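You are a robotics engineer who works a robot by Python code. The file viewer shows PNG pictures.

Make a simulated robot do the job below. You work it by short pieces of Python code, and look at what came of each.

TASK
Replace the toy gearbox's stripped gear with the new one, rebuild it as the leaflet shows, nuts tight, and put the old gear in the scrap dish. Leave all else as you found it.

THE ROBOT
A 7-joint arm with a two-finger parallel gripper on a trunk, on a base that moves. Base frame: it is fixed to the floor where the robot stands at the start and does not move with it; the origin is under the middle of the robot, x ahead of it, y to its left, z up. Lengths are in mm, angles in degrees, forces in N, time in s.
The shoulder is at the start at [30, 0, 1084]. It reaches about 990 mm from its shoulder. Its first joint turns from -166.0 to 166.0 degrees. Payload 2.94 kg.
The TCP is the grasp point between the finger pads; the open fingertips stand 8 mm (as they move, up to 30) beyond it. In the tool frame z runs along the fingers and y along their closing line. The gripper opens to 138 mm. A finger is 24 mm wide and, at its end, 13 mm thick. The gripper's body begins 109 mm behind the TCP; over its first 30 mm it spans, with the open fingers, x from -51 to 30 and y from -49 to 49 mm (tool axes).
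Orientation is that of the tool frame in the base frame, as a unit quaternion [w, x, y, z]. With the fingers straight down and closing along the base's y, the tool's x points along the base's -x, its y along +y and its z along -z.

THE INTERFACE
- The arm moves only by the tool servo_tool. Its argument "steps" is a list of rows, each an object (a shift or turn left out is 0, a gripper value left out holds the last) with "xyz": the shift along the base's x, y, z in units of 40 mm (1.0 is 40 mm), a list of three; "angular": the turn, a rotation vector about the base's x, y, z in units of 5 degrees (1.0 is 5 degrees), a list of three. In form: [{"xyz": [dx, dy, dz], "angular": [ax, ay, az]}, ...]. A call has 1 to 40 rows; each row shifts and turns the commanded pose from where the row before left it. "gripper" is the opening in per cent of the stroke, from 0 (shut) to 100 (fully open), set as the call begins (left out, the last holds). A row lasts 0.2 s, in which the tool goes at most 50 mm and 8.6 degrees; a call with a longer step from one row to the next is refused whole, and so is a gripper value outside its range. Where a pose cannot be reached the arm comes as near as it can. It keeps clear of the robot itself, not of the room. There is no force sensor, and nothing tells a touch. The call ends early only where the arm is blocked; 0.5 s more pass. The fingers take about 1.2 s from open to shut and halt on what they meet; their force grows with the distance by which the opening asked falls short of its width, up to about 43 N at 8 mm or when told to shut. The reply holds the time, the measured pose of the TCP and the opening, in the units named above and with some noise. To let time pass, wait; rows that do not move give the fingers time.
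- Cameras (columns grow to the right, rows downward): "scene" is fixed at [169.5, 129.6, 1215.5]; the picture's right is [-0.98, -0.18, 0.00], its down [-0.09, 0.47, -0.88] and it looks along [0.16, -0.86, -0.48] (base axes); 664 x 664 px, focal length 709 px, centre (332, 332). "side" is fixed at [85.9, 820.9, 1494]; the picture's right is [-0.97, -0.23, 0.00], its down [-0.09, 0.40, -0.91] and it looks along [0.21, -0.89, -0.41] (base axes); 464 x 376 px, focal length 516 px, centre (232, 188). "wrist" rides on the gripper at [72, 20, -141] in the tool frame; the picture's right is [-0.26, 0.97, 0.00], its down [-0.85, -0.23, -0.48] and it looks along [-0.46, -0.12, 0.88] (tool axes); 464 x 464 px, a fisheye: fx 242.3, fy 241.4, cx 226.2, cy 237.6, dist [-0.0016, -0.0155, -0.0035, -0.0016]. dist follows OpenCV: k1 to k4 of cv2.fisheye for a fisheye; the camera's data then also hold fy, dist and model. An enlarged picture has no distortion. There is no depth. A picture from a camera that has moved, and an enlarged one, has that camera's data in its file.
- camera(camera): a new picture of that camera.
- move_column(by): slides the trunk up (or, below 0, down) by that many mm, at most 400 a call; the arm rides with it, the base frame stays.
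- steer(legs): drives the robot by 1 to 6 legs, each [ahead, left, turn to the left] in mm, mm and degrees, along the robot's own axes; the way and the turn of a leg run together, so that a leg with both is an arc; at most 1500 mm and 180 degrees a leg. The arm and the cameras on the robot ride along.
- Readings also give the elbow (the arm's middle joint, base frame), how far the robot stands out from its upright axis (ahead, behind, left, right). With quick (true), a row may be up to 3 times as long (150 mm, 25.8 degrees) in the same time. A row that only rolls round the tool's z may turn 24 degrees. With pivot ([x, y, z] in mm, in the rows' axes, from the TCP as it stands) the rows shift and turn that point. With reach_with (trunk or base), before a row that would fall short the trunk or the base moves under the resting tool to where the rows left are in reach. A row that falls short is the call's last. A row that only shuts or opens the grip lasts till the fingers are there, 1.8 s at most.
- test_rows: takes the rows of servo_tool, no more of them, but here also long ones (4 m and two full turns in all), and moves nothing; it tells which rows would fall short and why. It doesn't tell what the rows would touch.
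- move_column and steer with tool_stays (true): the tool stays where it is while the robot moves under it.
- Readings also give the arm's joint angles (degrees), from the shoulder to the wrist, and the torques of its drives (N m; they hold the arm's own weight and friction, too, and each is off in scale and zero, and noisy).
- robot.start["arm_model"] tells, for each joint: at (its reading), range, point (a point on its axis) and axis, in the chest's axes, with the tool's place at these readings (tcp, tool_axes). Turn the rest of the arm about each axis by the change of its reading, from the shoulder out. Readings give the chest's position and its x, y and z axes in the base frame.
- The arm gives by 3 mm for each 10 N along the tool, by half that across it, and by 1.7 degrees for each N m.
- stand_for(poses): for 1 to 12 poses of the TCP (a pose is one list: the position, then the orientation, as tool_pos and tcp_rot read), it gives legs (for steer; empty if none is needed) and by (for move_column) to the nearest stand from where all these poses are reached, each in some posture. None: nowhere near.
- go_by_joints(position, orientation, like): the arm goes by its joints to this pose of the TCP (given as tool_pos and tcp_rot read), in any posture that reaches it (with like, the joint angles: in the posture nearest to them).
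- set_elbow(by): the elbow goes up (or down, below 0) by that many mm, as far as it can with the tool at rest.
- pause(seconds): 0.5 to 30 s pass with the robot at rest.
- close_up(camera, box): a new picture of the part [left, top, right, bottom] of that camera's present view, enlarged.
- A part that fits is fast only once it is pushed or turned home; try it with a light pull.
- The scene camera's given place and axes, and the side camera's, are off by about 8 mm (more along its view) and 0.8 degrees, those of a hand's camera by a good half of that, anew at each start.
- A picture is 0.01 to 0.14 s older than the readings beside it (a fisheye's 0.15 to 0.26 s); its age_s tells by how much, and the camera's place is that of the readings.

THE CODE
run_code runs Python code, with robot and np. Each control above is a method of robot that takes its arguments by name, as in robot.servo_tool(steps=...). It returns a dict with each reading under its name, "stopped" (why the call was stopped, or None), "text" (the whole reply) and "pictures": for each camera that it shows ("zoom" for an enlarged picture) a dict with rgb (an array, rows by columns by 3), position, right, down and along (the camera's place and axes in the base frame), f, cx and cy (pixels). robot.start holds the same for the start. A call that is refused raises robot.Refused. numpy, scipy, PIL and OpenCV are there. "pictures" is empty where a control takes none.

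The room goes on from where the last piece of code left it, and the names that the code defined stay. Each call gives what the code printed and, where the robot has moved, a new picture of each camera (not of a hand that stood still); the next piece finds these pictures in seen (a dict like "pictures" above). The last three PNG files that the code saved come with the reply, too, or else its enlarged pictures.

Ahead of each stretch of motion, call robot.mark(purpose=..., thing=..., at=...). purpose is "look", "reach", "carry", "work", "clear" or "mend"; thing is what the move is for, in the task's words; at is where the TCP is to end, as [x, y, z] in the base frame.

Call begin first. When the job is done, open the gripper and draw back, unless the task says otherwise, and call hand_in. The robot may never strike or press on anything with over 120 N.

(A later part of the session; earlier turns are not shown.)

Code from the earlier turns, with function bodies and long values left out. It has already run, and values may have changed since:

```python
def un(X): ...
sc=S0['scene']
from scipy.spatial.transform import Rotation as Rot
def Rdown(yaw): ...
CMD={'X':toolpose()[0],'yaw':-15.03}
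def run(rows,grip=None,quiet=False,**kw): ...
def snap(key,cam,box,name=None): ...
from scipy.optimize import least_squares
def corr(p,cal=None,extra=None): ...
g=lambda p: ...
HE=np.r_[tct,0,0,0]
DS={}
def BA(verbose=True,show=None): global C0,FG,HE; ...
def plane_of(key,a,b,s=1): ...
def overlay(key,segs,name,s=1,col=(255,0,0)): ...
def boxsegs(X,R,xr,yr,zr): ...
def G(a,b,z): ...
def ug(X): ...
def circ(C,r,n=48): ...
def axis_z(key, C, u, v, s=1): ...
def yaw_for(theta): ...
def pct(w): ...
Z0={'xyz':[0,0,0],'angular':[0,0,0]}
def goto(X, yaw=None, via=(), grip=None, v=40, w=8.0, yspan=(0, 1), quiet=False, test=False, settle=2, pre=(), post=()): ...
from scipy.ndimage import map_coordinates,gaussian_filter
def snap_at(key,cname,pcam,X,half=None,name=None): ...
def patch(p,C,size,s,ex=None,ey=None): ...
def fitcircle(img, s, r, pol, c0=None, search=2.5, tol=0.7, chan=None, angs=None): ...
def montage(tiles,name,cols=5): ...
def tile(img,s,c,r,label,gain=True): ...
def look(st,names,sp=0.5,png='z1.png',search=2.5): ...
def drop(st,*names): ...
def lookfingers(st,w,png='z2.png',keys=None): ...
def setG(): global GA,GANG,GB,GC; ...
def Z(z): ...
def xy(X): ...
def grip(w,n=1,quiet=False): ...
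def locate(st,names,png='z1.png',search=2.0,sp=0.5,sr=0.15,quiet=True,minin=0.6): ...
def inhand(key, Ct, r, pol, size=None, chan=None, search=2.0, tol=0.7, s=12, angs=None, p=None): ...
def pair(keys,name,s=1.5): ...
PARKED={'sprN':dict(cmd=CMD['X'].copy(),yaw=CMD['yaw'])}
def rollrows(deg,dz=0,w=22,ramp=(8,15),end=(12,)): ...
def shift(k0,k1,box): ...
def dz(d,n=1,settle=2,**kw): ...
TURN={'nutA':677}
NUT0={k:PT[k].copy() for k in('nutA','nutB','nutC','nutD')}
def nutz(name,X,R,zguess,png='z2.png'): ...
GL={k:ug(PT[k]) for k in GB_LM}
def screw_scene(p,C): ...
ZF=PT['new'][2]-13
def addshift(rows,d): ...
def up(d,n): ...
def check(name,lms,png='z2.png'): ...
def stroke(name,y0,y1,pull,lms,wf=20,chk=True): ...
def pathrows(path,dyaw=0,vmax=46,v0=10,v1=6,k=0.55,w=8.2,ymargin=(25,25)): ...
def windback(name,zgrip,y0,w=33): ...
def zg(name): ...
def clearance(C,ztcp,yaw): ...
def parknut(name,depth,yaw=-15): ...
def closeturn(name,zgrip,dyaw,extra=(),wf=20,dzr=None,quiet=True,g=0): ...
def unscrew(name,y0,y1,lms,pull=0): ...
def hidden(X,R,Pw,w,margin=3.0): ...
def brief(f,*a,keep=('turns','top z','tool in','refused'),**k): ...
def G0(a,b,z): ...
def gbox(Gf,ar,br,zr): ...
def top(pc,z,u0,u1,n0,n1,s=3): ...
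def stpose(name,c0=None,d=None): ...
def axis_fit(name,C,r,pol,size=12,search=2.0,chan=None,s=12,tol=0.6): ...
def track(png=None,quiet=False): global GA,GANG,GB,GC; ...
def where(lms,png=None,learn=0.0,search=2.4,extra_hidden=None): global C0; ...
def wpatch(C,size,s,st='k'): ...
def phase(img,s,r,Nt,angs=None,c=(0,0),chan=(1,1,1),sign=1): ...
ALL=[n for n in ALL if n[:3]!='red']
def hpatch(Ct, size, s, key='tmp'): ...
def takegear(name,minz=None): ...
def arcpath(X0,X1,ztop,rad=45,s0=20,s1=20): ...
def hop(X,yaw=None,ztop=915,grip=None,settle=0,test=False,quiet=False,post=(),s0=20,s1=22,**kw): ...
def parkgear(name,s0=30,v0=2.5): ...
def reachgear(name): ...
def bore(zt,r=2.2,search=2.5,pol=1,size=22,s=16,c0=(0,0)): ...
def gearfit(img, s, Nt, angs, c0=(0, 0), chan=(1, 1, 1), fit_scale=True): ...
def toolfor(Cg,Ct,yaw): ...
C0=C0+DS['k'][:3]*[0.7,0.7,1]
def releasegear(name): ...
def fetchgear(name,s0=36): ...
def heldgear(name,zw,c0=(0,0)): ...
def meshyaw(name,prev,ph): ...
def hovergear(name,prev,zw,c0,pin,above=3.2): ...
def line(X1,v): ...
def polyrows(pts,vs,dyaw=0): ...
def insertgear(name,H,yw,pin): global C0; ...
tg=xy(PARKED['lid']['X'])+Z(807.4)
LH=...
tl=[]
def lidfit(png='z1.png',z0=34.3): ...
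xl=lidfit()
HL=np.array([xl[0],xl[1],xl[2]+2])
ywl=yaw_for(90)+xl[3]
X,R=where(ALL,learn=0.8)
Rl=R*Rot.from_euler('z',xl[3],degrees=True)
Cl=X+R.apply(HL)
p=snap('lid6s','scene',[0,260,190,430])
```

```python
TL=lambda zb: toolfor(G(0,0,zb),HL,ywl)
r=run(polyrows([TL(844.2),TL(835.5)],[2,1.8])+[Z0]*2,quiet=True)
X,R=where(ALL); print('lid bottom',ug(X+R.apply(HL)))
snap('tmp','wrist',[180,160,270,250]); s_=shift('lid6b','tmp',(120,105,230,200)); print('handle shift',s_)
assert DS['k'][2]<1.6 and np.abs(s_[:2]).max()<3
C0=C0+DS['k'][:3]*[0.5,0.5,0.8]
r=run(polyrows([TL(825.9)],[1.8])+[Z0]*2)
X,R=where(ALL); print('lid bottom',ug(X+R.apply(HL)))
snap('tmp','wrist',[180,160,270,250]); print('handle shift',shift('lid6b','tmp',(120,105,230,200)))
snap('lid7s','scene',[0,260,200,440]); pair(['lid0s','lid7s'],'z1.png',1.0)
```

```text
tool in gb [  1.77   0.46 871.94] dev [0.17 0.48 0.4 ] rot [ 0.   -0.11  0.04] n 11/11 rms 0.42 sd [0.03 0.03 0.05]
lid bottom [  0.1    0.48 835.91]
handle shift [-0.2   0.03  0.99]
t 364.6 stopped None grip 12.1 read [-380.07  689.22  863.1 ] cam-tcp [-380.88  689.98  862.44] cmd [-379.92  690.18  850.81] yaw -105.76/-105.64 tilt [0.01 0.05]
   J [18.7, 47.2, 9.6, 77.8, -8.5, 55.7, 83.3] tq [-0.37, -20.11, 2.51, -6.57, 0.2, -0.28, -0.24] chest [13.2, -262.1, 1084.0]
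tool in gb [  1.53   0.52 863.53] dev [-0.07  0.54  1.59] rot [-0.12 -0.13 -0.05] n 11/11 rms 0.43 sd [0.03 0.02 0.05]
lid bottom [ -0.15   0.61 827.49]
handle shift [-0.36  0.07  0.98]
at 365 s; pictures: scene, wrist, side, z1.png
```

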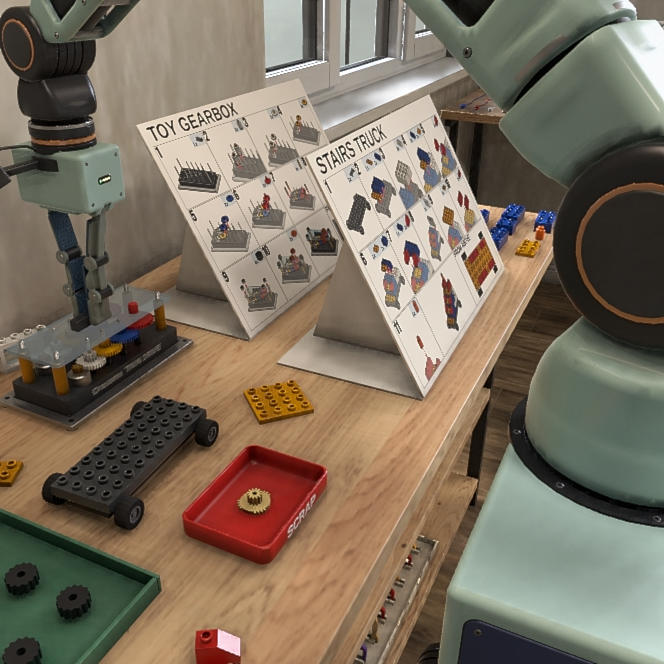

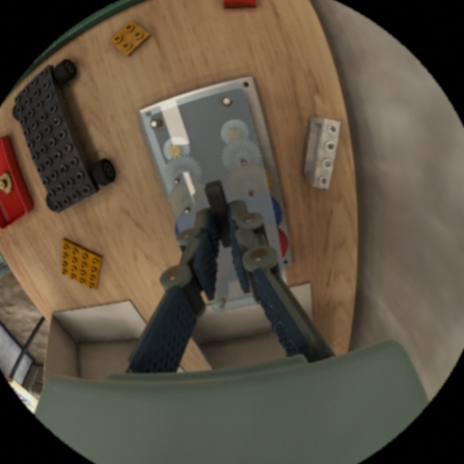

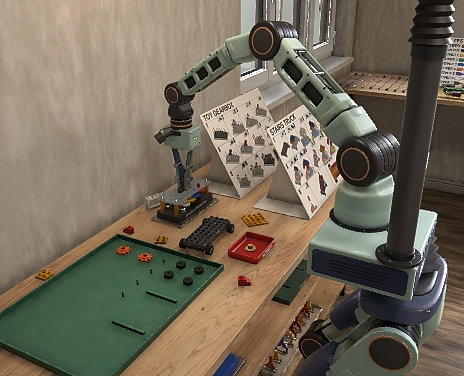

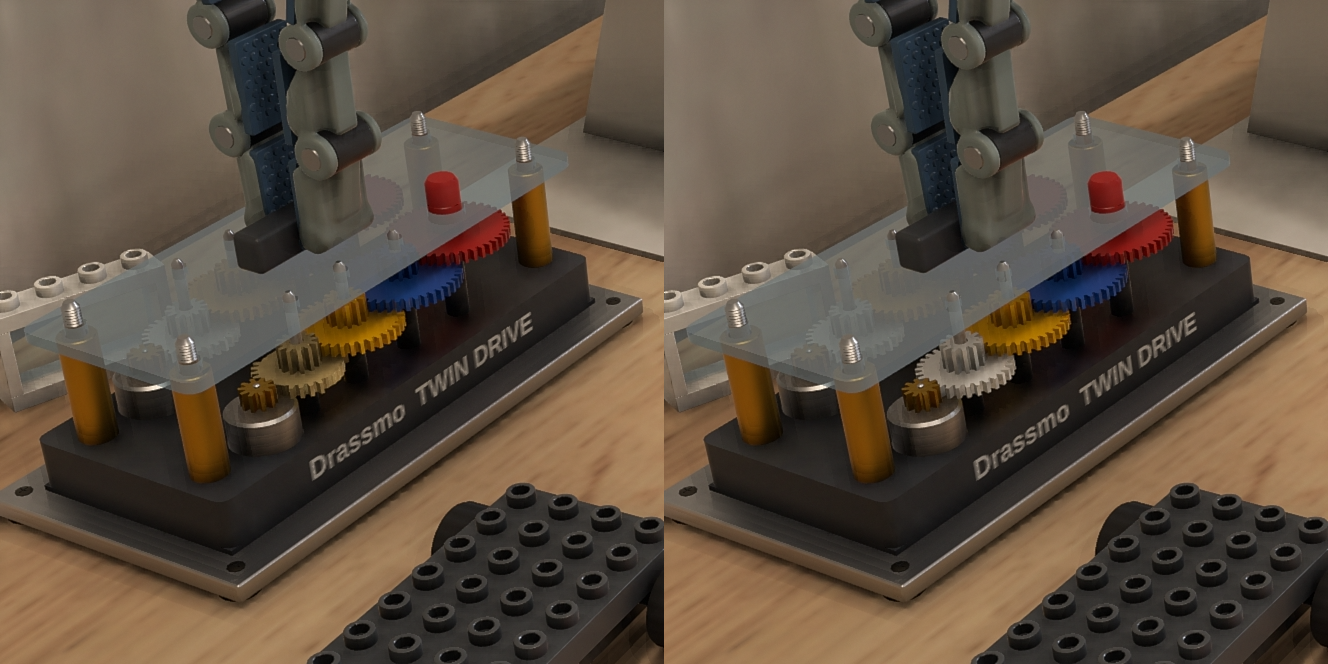

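```python
snap('cur','scene',[0,250,200,450],'z1.png')
```

```text
at 365 s; pictures: z1.png
```

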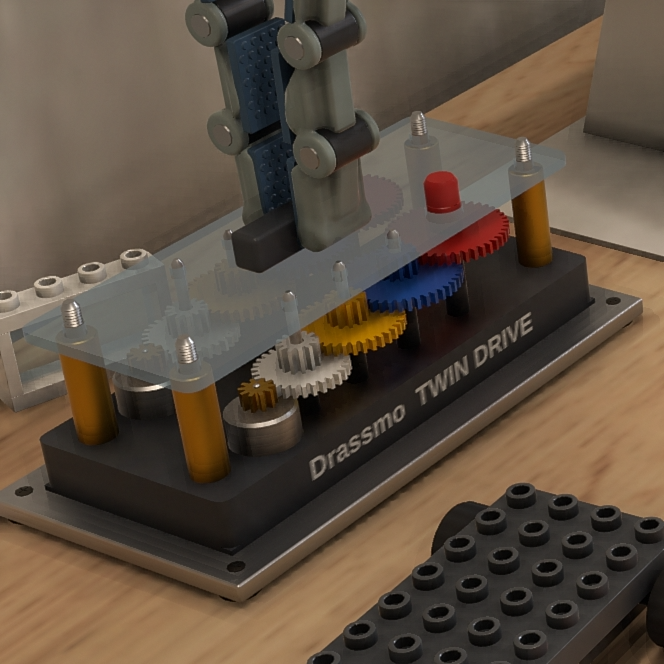

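```python
print(ALL); print(GL)
from PIL import Image
r=robot.camera(camera='scene'); Image.fromarray(r['pictures']['scene']['rgb']).save('a1.png')
r=robot.camera(camera='wrist'); Image.fromarray(r['pictures']['wrist']['rgb']).resize((928,928)).save('a2.png')
```

```text
['scrA', 'scrB', 'scrC', 'scrD', 'pinWN', 'pinYN', 'pinBN', 'pinWF', 'pinYF', 'pinBF', 'motN', 'motF', 'tipA', 'tipB', 'tipC', 'tipD', 'pinRN']
{'nutC': array([-83.94, -24.98, 845.22]), 'nutD': array([-83.95,  24.98, 845.21]), 'sprN': array([-39.07, -25.01, 844.39]), 'sprF': array([-39.08,  24.96, 844.46]), 'pinBN': array([-12.13, -25.06, 833.88]), 'pinYN': array([ 14.87, -25.08, 833.91]), 'pinBF': array([-12.09,  24.94, 833.96]), 'scrC': array([-99.81, -47.73, 768.26]), 'nutA': array([ 83.95, -25.01, 845.27]), 'nutB': array([ 83.94,  25.01, 845.23]), 'pinWN': array([ 38.9 , -25.07, 833.91]), 'pinYF': array([ 14.86,  24.92, 833.9 ]), 'pinWF': array([ 38.9 ,  24.93, 833.93]), 'scrA': array([100.06, -47.45, 768.26]), 'motN': array([ 59.06, -25.14, 808.18]), 'motF': array([ 59.01,  24.94, 808.06]), 'scrB': array([100.05,  47.41, 768.37]), 'scrD': array([-99.74,  47.31, 768.29]), 'tipA': array([ 83.95, -25.01, 840.1 ]), 'tipB': array([ 83.94,  25.01, 840.1 ]), 'tipC': array([-83.94, -24.98, 840.1 ]), 'tipD': array([-83.95,  24.98, 840.1 ]), 'redN': array([-39.07, -25.01, 842.7 ]), 'redF': array([-39.08,  24.96, 842.7 ]), 'pinRN': array([-39.07, -25.05, 832.1 ])}
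at 365 s; pictures: a1.png, a2.png
```

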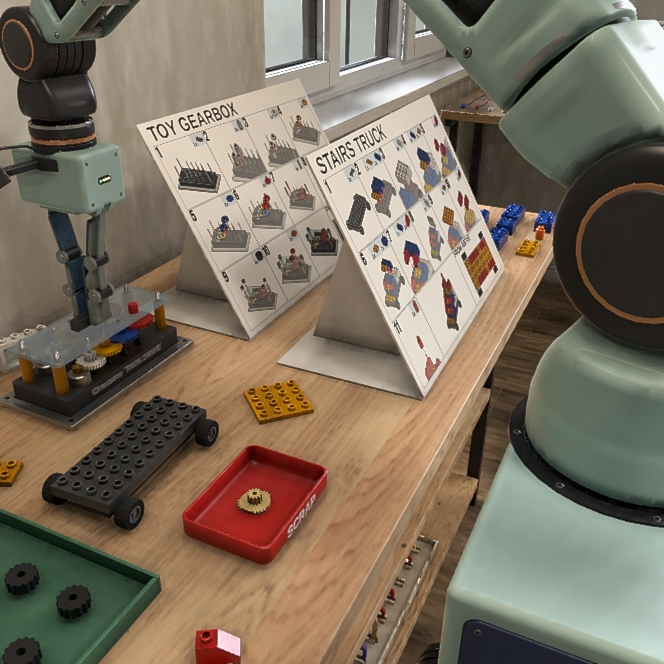

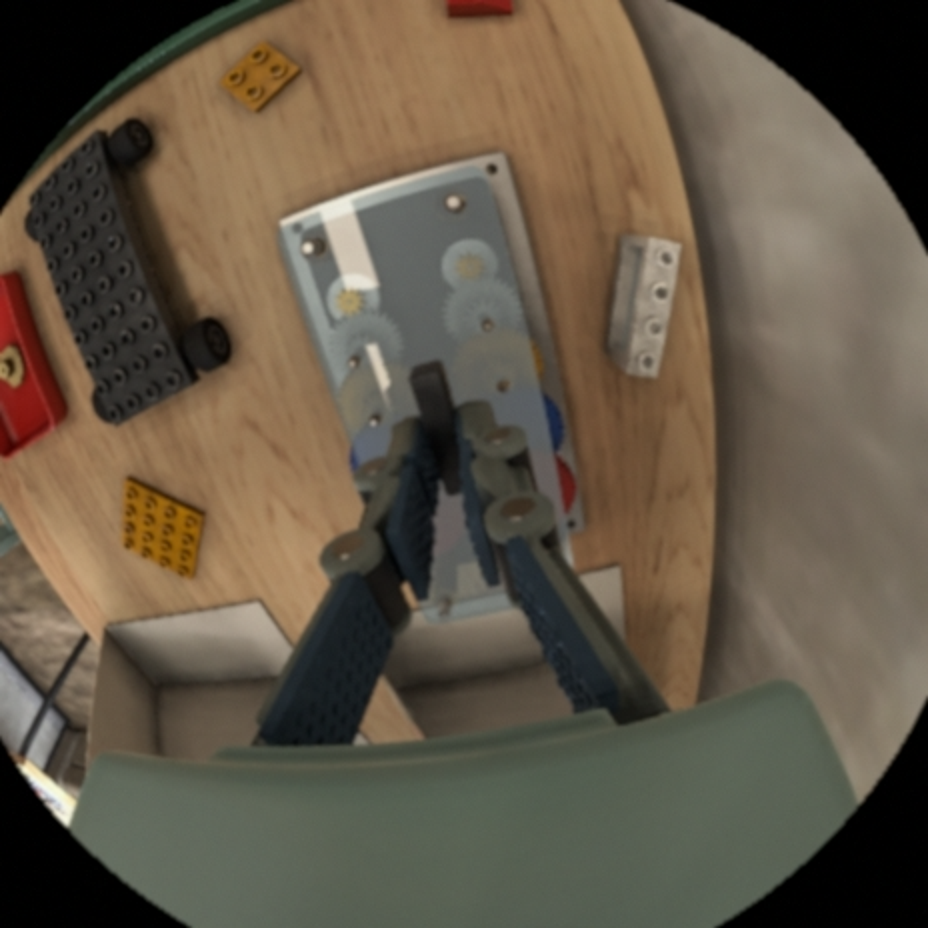

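```python
robot.mark(purpose='clear',thing='lid',at=G(1.5,0.5,880).tolist())
run(up(1.6,1)+[Z0]+up(4,1)+up(12,2)+[Z0]*2,grip=pct(21))
track(); X,R=where(ALL,'z2.png',learn=0.8); print(C0)
snap('lidrel','scene',[0,250,200,450],'z1.png')
NP={}
for n in 'ABCD':
    k='nut'+n; NP[k]=xy(PARKED[k]['X']+Rdown(PARKED[k]['yaw']).apply(PARKED[k]['C']))+Z(ZF+15); print(k,un(NP[k]))
```

```text
t 366.4 stopped None grip 20.8 read [-379.19  689.4   878.3 ] cam-tcp [-379.13  690.3   878.86] cmd [-379.92  690.18  868.41] yaw -105.79/-105.64 tilt [0.21 0.  ]
   J [18.7, 45.9, 9.6, 77.3, -8.2, 57.3, 83.1] tq [-0.64, -21.47, 2.1, -7.16, 0.14, -0.02, 0.0] chest [13.5, -262.2, 1083.9]
gearbox shift u,n [0.29 0.71] turn -0.38
tool in gb [  1.86   1.1  878.92] dev [ 0.28  1.11 -0.62] rot [-0.18 -0.09 -0.05] n 10/11 rms 0.36 sd [0.04 0.03 0.06]
[ 0.46  0.31 10.63]
nutA [-46.23 521.18 777.76]
nutB [-44.87 464.75 777.76]
nutC [-96.95 519.7  777.76]
nutD [-96.91 466.03 777.76]
at 366 s; pictures: scene, wrist, side, z2.png, z1.png
```

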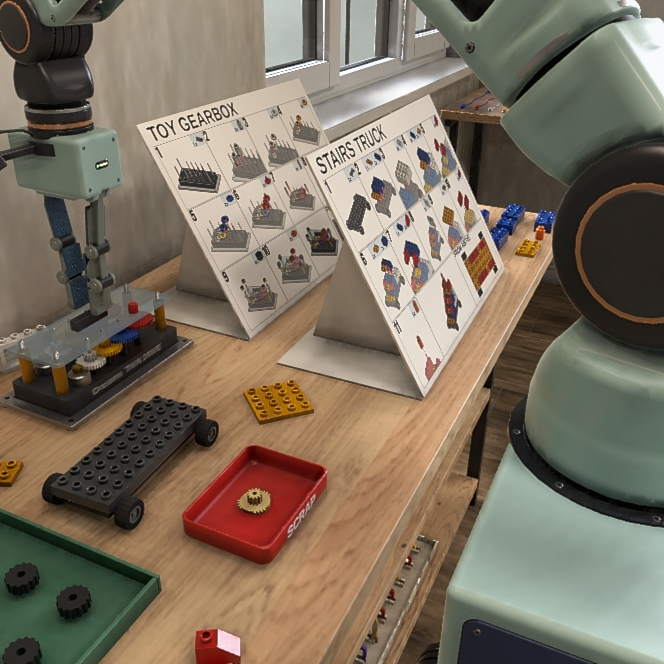

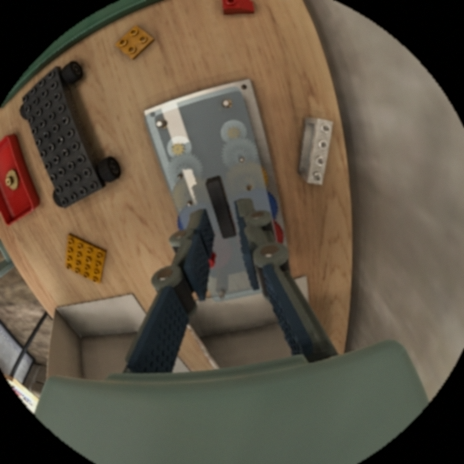

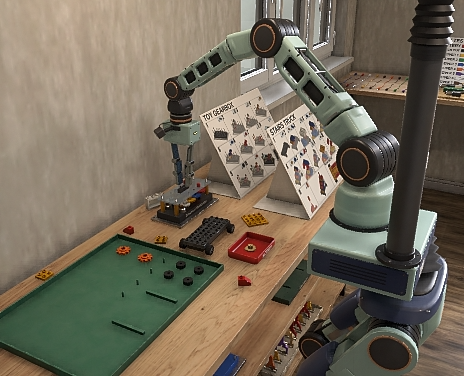

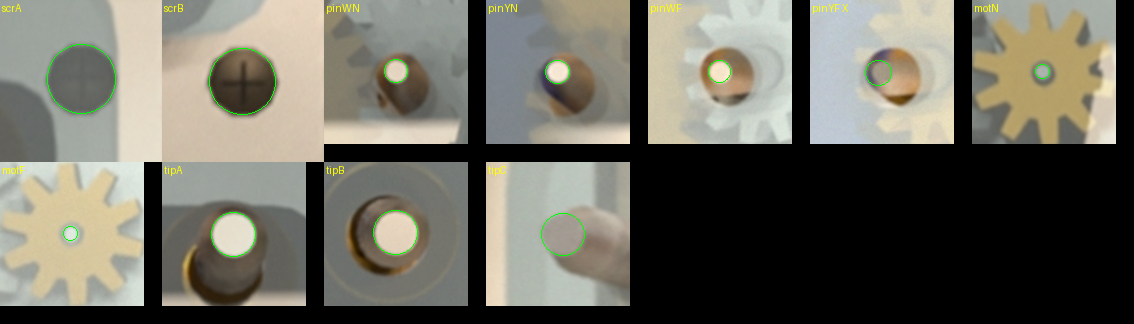

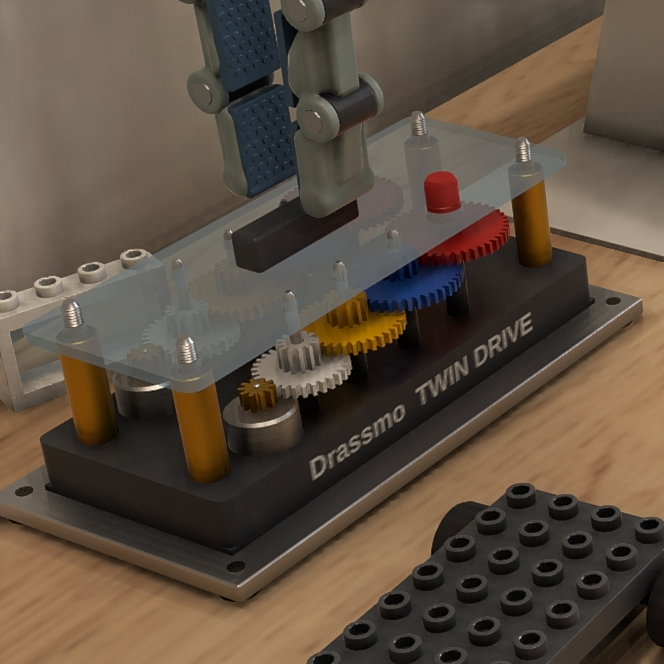

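```python
ZN=ZF+15+18.6
def seenut(name,h):
    # nut hole in the tool frame; h: how far the TCP is above the grasp height
    Cg=Rdown(CMD['yaw']).inv().apply(NP[name]-(CMD['X']+C0))
    Cn,rr,t=inhand(name+'_p',Cg,3.25,1,size=36,s=14,search=2.5); t.save('z2.png'); print('expected',Cg); return Cn
robot.mark(purpose='reach',thing='nut',at=(xy(NP['nutA'])+Z(ZN)).tolist())
hop(xy(NP['nutA'])+Z(ZN+16),-15,ztop=905,grip=pct(33),settle=2,s0=8)
Cn=seenut('nutA',16)
```

```text
t 370.1 stopped None grip 33.3 read [-47.88 520.24 812.4 ] cam-tcp [-47.83 518.87 812.49] cmd [-46.65 520.82 801.72] yaw -15.10/-15.00 tilt [-0.14  0.23]
   J [-2.8, 39.2, 29.2, 111.4, -30.5, 37.2, 51.5] tq [-1.04, -16.74, 3.9, -4.28, 0.0, -0.19, -0.02] chest [13.5, -262.2, 1084.1]
nutA_p in hand [-0.88  1.07 34.6 ] r 3.33 in 0.88
expected [ 0.   0.  34.6]
at 370 s; pictures: scene, wrist, side, z2.png
```

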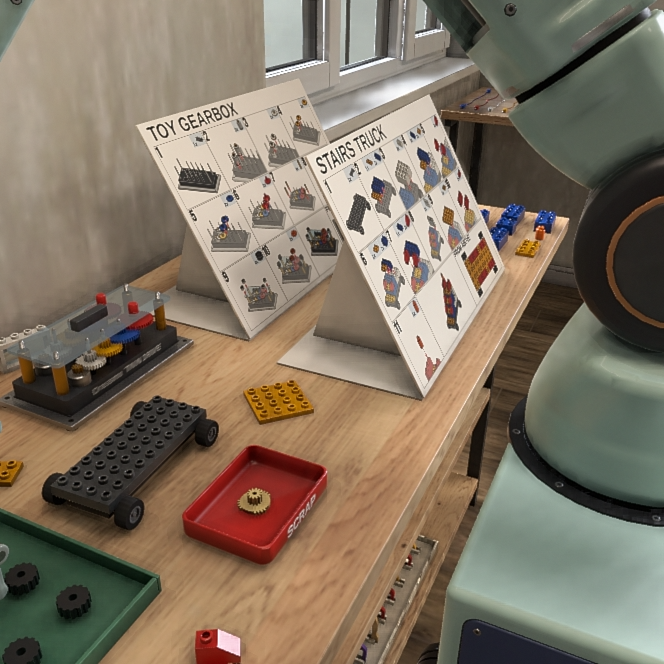

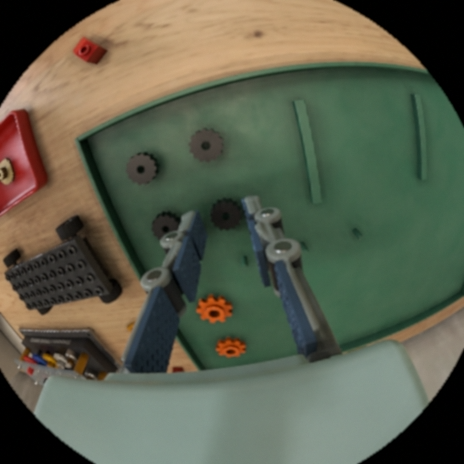

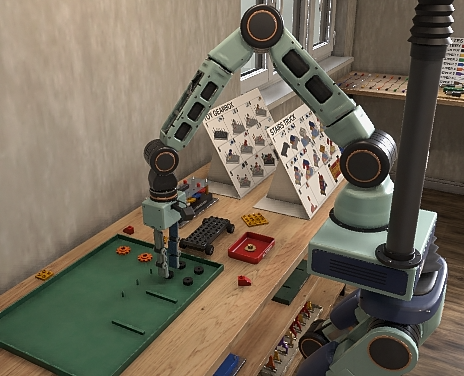

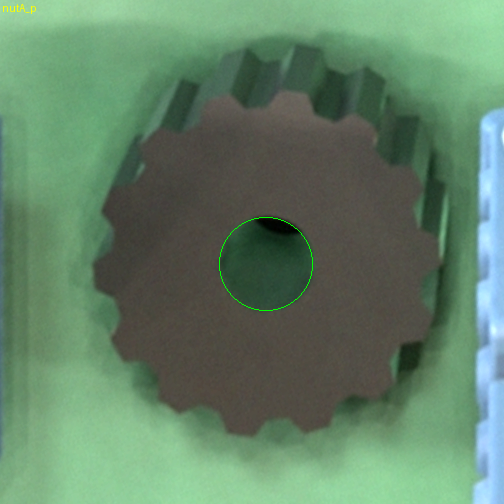

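```python
def takenut(name,Cn,h=16):
    d=xy(Rdown(CMD['yaw']).apply([Cn[0],Cn[1],0]))
    rows=[{'xyz':((d+Z(-h*.4))/40).tolist(),'angular':[0,0,0]}]+up(-h*.4,1)+up(-h*.2,1)+[Z0]
    run(rows,quiet=True); grip(0,3)
    C,rr,t=inhand(name+'_g',[0,0,18.6],3.25,1,size=36,s=14,search=2.5); t.save('z2.png'); return C
CH=takenut('nutA',Cn)
snap_at('g','scene',corr(sc),NP['nutA'],name='z1.png');
```

```text
t 372.4 stopped None grip 24.5 read [-46.01 520.25 796.2 ] cam-tcp [-46.14 518.95 796.1 ] cmd [-45.59 521.7  785.72] yaw -15.11/-15.00 tilt [-0.13  0.08]
   J [-4.1, 41.0, 27.7, 111.2, -31.7, 35.5, 52.5] tq [-0.74, -17.41, 4.14, -4.31, 0.08, -0.08, 0.0] chest [13.5, -262.2, 1084.1]
nutA_g in hand [-0.42 -0.03 18.6 ] r 3.33 in 0.90
at 372 s; pictures: scene, wrist, side, z2.png, z1.png
```

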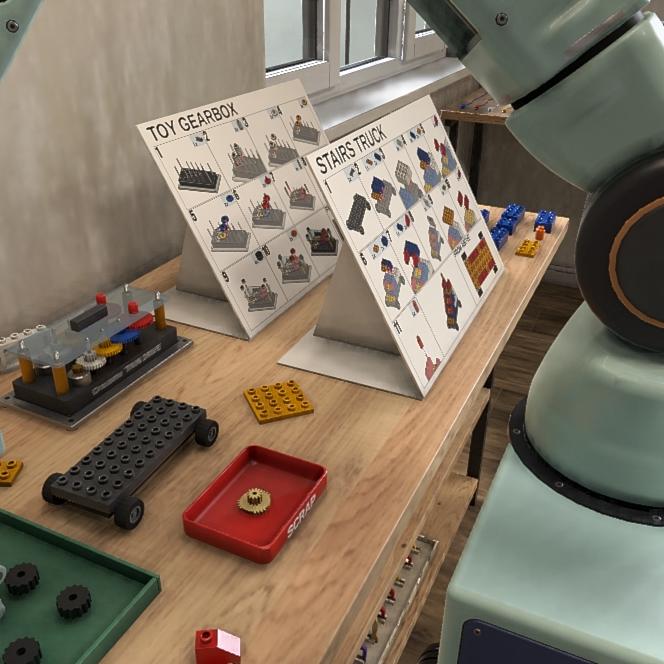

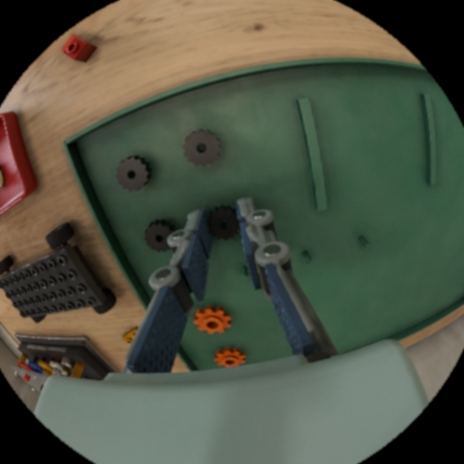

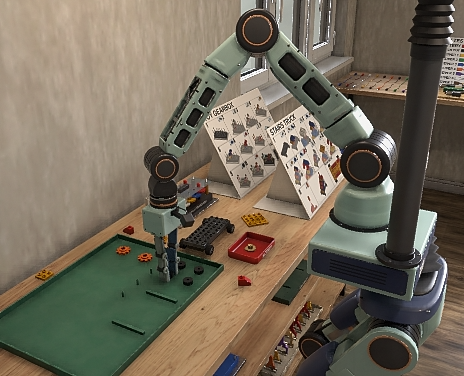

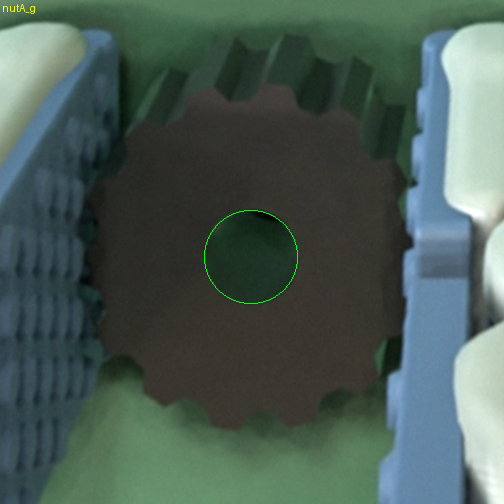

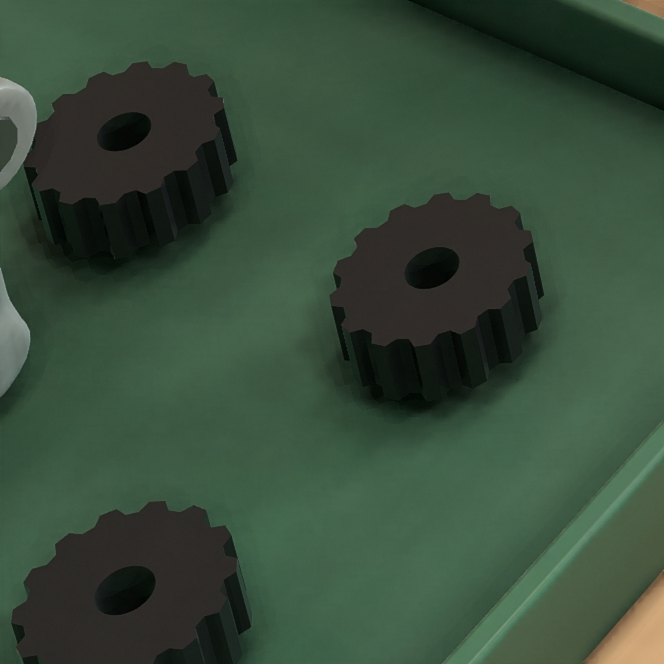

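```python
CH=np.array([-0.35,0,18.5])
def tostud(name,yaw,ztop=905):
    robot.mark(purpose='carry',thing='nut',at=(xy(NUT0[name])+Z(867.8)).tolist())
    hop(toolfor(xy(NUT0[name])+Z(840.1+3+15),CH,yaw),yaw,ztop=ztop,settle=3,s1=12)
    track(); X,R=where(ALL,'z2.png',learn=0.8); print('C0',C0)
    C,rr,t=inhand(name+'_g',CH,3.25,1,size=36,s=14,search=2.5)
    print('nut top in gb',ug(X+R.apply(C)),'stud',GL[name])
    snap_at('g','scene',corr(sc),NUT0[name],name='z1.png'); return X,R
X,R=tostud('nutA',75)
```

```text
t 376.3 stopped None grip 24.5 read [-298.3   663.68  875.2 ] cam-tcp [-299.79  663.68  876.62] cmd [-297.76  665.51  865.97] yaw 74.75/75.00 tilt [-0.09 -0.12]
   J [37.4, 51.6, 51.0, 87.8, -43.7, 62.0, -65.5] tq [-0.78, -19.8, 7.73, -5.19, 0.02, -0.13, -0.04] chest [13.3, -262.0, 1084.3]
gearbox shift u,n [0.28 0.72] turn -0.38
tool in gb [ 82.66 -26.22 876.46] dev [-0.94 -1.2  -0.14] rot [ 0.15  0.07 -0.2 ] n 7/11 rms 0.19 sd [0.08 0.07 0.15]
C0 [-0.67 -0.15 10.52]
nutA_g in hand [-0.25 -0.08 18.5 ] r 3.31 in 0.81
nut top in gb [ 82.94 -26.19 857.96] stud [ 83.95 -25.01 845.27]
at 376 s; pictures: scene, wrist, side, z2.png, z1.png
```

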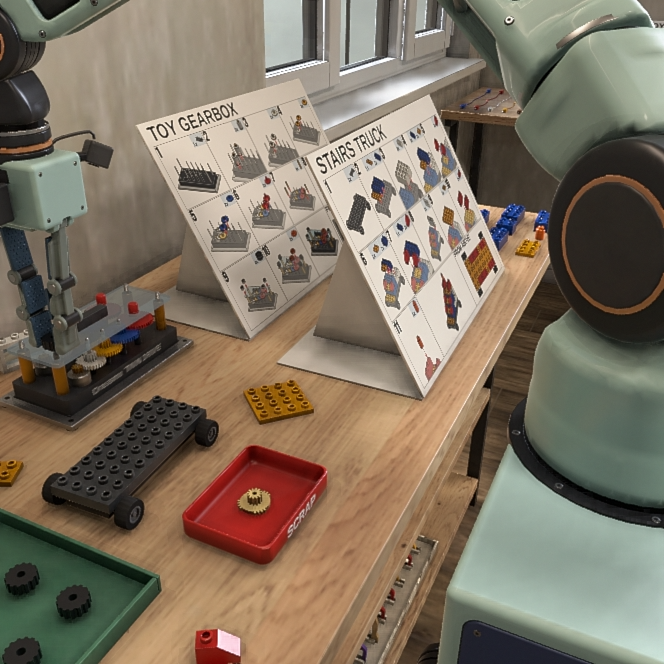

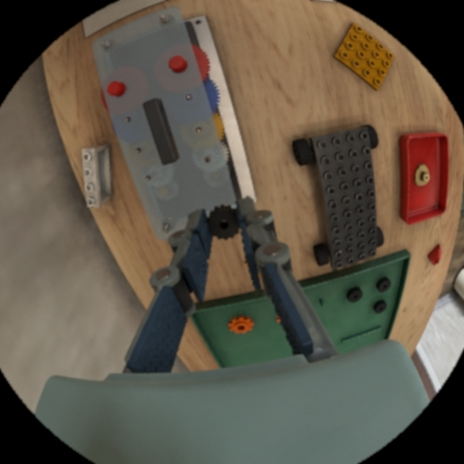

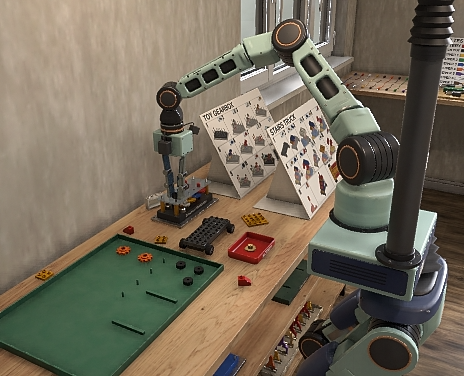

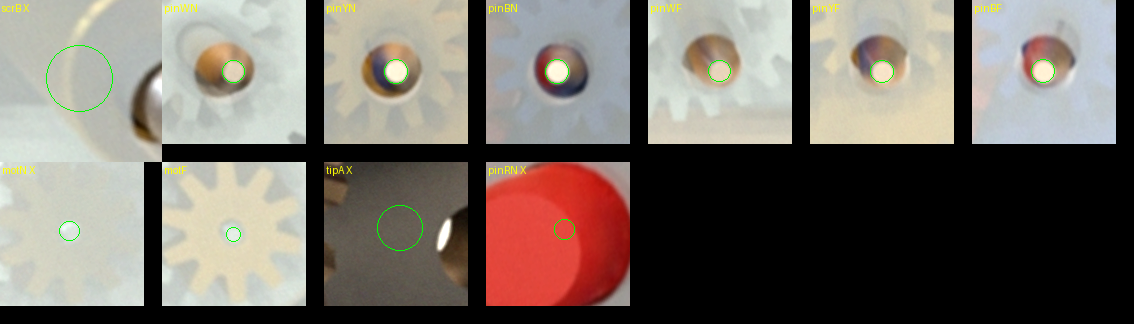

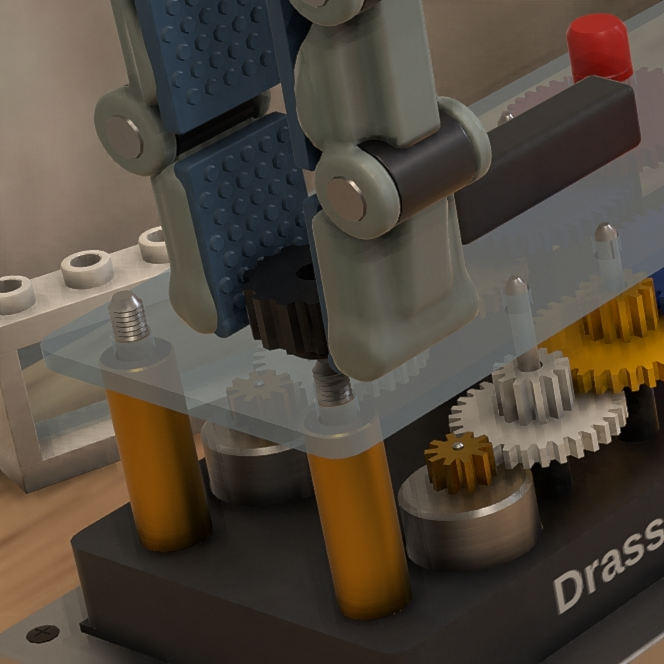

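```python
CH=np.array([-0.3,-0.05,18.5])
def onstud(name,X,R,press=0.8):
    N=X+R.apply(CH); d=xy(NUT0[name]-N); h=N[2]-(NUT0[name][2]+4.0)+press
    rows=[{'xyz':((d+Z(-1.0))/40).tolist(),'angular':[0,0,0]}]+up(-(h-1.0),4)+[Z0]*3
    run(rows); X,R=where(ALL,None,learn=0.0); print('nut top in gb',ug(X+R.apply(CH))); return X,R
ALL=[n for n in ALL if n!='pinRN']
X,R=onstud('nutA',X,R)
z=nutz('nutA',X,R,X[2]-18.5); track()
snap_at('g','scene',corr(sc),NUT0['nutA'],name='z1.png');
```

```text
t 378.0 stopped None grip 24.5 read [-297.89  664.81  867.  ] cam-tcp [-299.96  666.14  867.99] cmd [-296.82  666.74  856.48] yaw 74.66/75.00 tilt [-0.2  -0.26]
   J [36.8, 52.4, 50.3, 87.6, -44.1, 61.5, -65.3] tq [-1.13, -19.33, 7.94, -5.96, -0.02, -0.71, -0.06] chest [13.1, -262.0, 1084.3]
tool in gb [ 83.47 -25.05 868.13] dev [-0.34 -0.29  1.13] rot [ 0.19 -0.08 -0.26] n 7/10 rms 0.16 sd [0.07 0.06 0.14]
nut top in gb [ 83.75 -25.07 849.63]
nutA_h in hand [-0.24  0.06 18.5 ] r 3.30 in 0.94
  nutA top z 848.99 rise 3.73 side miss 0.09  depth in hand 19.13
gearbox shift u,n [0.32 0.68] turn -0.40
at 378 s; pictures: scene, wrist, side, z2.png, z1.png
```

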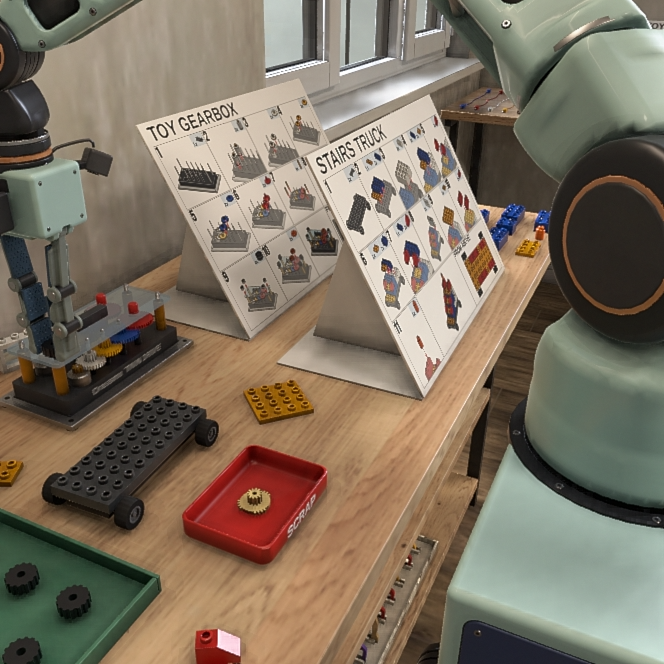

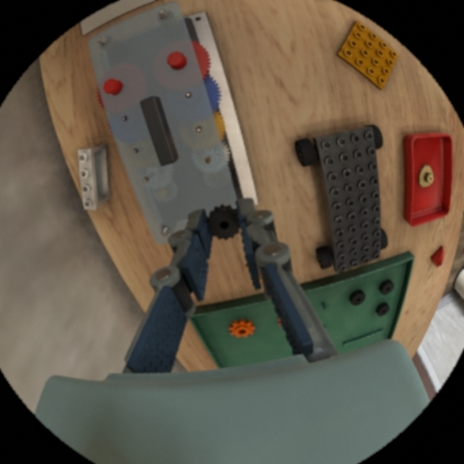

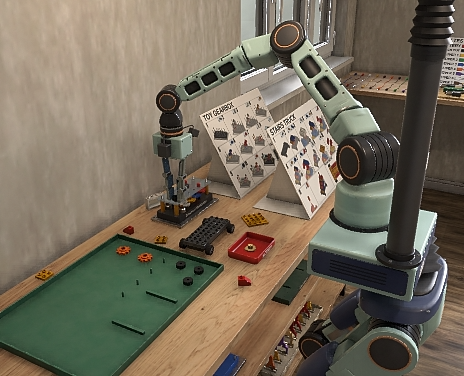

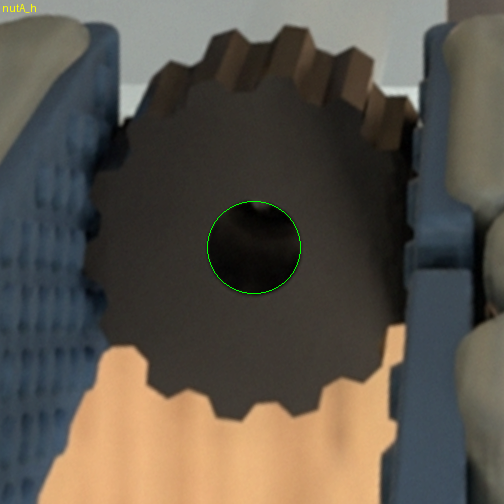

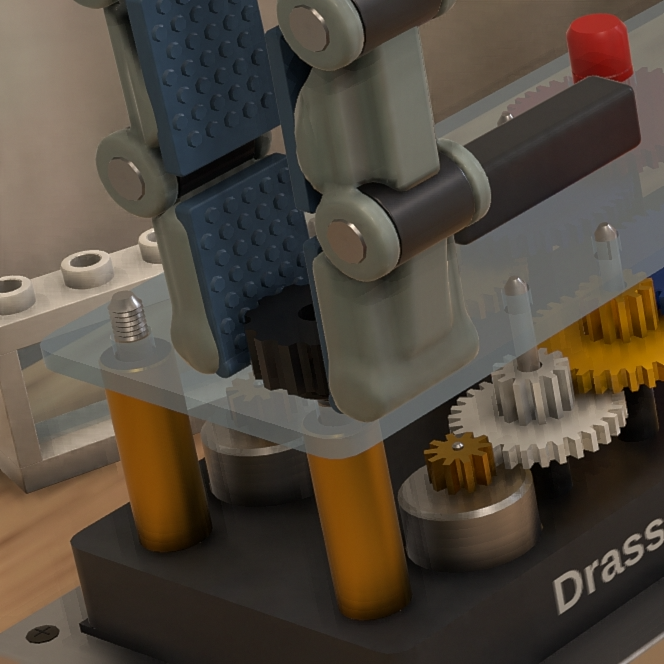

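```python
def firststroke(name,y1):
    y=CMD['yaw']; rows=[]
    for r in rollrows(y1-y,(y1-y)/360,w=20,ramp=(8,14),end=(10,)):
        y2=y+5*r['angular'][2]; d=xy(Rdown(y).apply(CH)-Rdown(y2).apply(CH)); y=y2
        rows.append({'xyz':(np.array(r['xyz'])+d/40).tolist(),'angular':r['angular']})
    TURN[name]=1440+y1-CMD['yaw']
    robot.mark(purpose='work',thing='nut',at=(xy(NUT0[name])+Z(863.9)).tolist())
    return run(rows+[Z0]*2)
firststroke('nutA',-188)
track(); X,R=where(ALL,None,learn=0.0); z=nutz('nutA',X,R,X[2]-18.8); print('expected rise',TURN['nutA']/360)
snap_at('g','scene',corr(sc),NUT0['nutA'],name='z1.png');
```

```text
t 381.6 stopped None grip 24.5 read [-297.68  665.58  866.6 ] cam-tcp [-297.3   666.34  867.39] cmd [-296.53  667.09  855.74] yaw 171.55/-188.00 tilt [ 0.22 -0.11]
   J [-0.9, 41.5, -8.5, 87.7, 7.2, 51.2, 163.4] tq [-0.45, -18.88, -0.67, -7.96, 0.12, -1.15, -0.02] chest [12.3, -261.8, 1083.5]
gearbox shift u,n [0.33 0.7 ] turn -0.40
tool in gb [ 83.99 -24.61 867.46] dev [-0.07 -0.19  1.19] rot [-0.04  0.01 -0.17] n 11/15 rms 0.37 sd [0.04 0.03 0.08]
nutA_h in hand [-0.43  0.03 18.8 ] r 3.33 in 0.75
  nutA top z 848.65 rise 3.38 side miss 0.05  depth in hand 18.81
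expected rise 3.2694444444444444
at 382 s; pictures: scene, wrist, side, z2.png, z1.png
```

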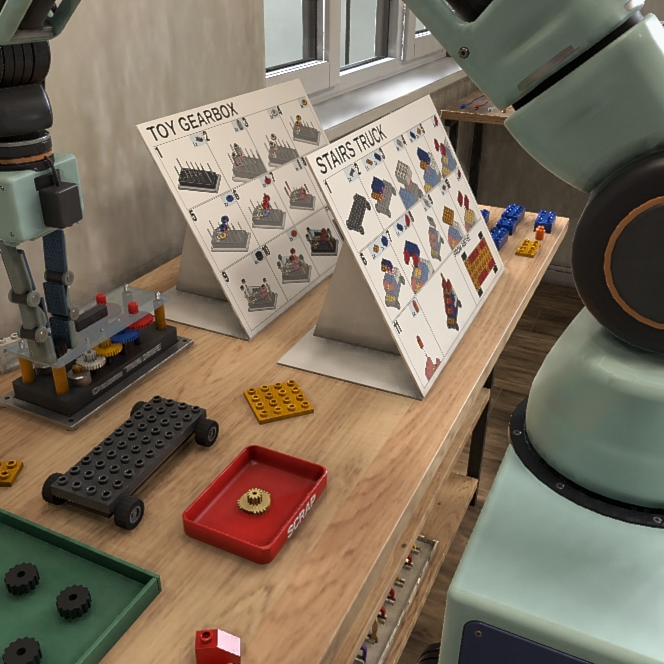

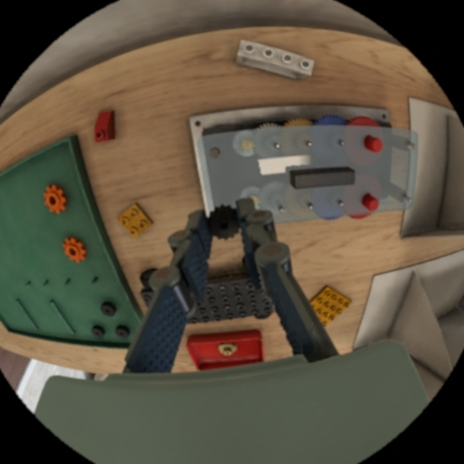

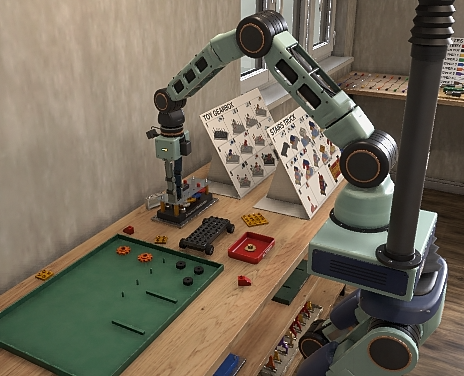

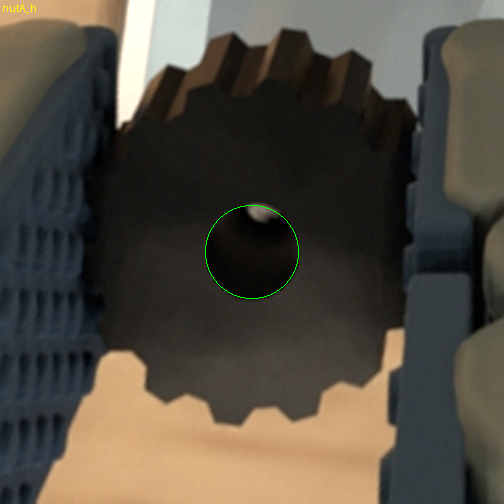

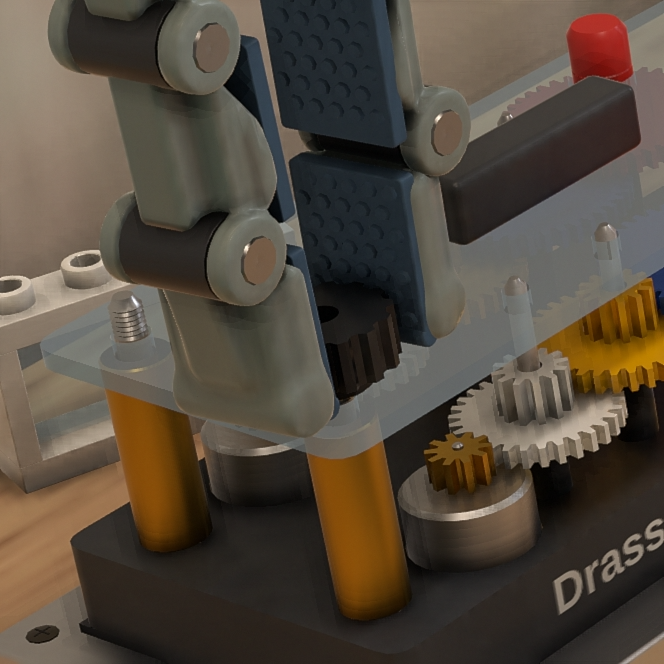

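```python
def screw(name,y0,y1,lms=None,check=True):
    windback(name,zg(name),y0); track(); X,R=where(lms or ALL,learn=1); z=nutz(name,X,R,X[2]-18.6,png=None)
    print('expected rise %.2f'%(TURN[name]/360))
    if check: assert abs(z-NUT0[name][2]-TURN[name]/360)<0.8
    if y1 is None: return
    closeturn(name,zg(name),y1-CMD['yaw'],dzr=(y1-CMD['yaw'])/360-0.3,quiet=False)
    print(name,'turns left %.2f'%(TURN[name]/360))
screw('nutA',180,-188)
track()
```

```text
t 386.0 stopped None grip 32.8 read [-297.7   667.45  865.8 ] cam-tcp [-296.11  667.78  866.9 ] cmd [-296.62  666.5   856.62] yaw -179.92/180.00 tilt [ 0.15 -0.06]
   J [44.2, 62.8, 67.2, 87.6, -60.2, 71.0, -162.4] tq [-0.55, -19.78, 9.35, -3.32, 0.13, -0.25, -0.04] chest [13.8, -262.2, 1084.1]
gearbox shift u,n [0.32 0.71] turn -0.39
tool in gb [ 83.7  -24.01 867.2 ] dev [-0.27  1.01  0.06] rot [ 0.1   0.   -0.19] n 12/14 rms 0.45 sd [0.04 0.03 0.06]
nutA_h in hand [-0.87 -0.6  18.6 ] r 3.28 in 0.93
  nutA top z 848.66 rise 3.40 side miss 0.09  depth in hand 18.53
expected rise 3.27
t 391.7 stopped None grip 24.3 read [-297.63  664.64  864.9 ] cam-tcp [-298.31  666.7   866.5 ] cmd [-296.35  665.5   855.24] yaw 171.78/-188.00 tilt [0.18 0.01]
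   J [0.3, 41.5, -6.8, 87.9, 6.0, 50.9, 163.9] tq [-0.88, -20.48, -0.07, -6.2, -0.03, -0.06, 0.0] chest [12.6, -261.5, 1084.1]
nutA turns left 2.25
gearbox shift u,n [0.33 0.71] turn -0.40
at 392 s; pictures: scene, wrist, side, 1504_zoom.png, 1505_zoom.png, 1506_zoom.png
```

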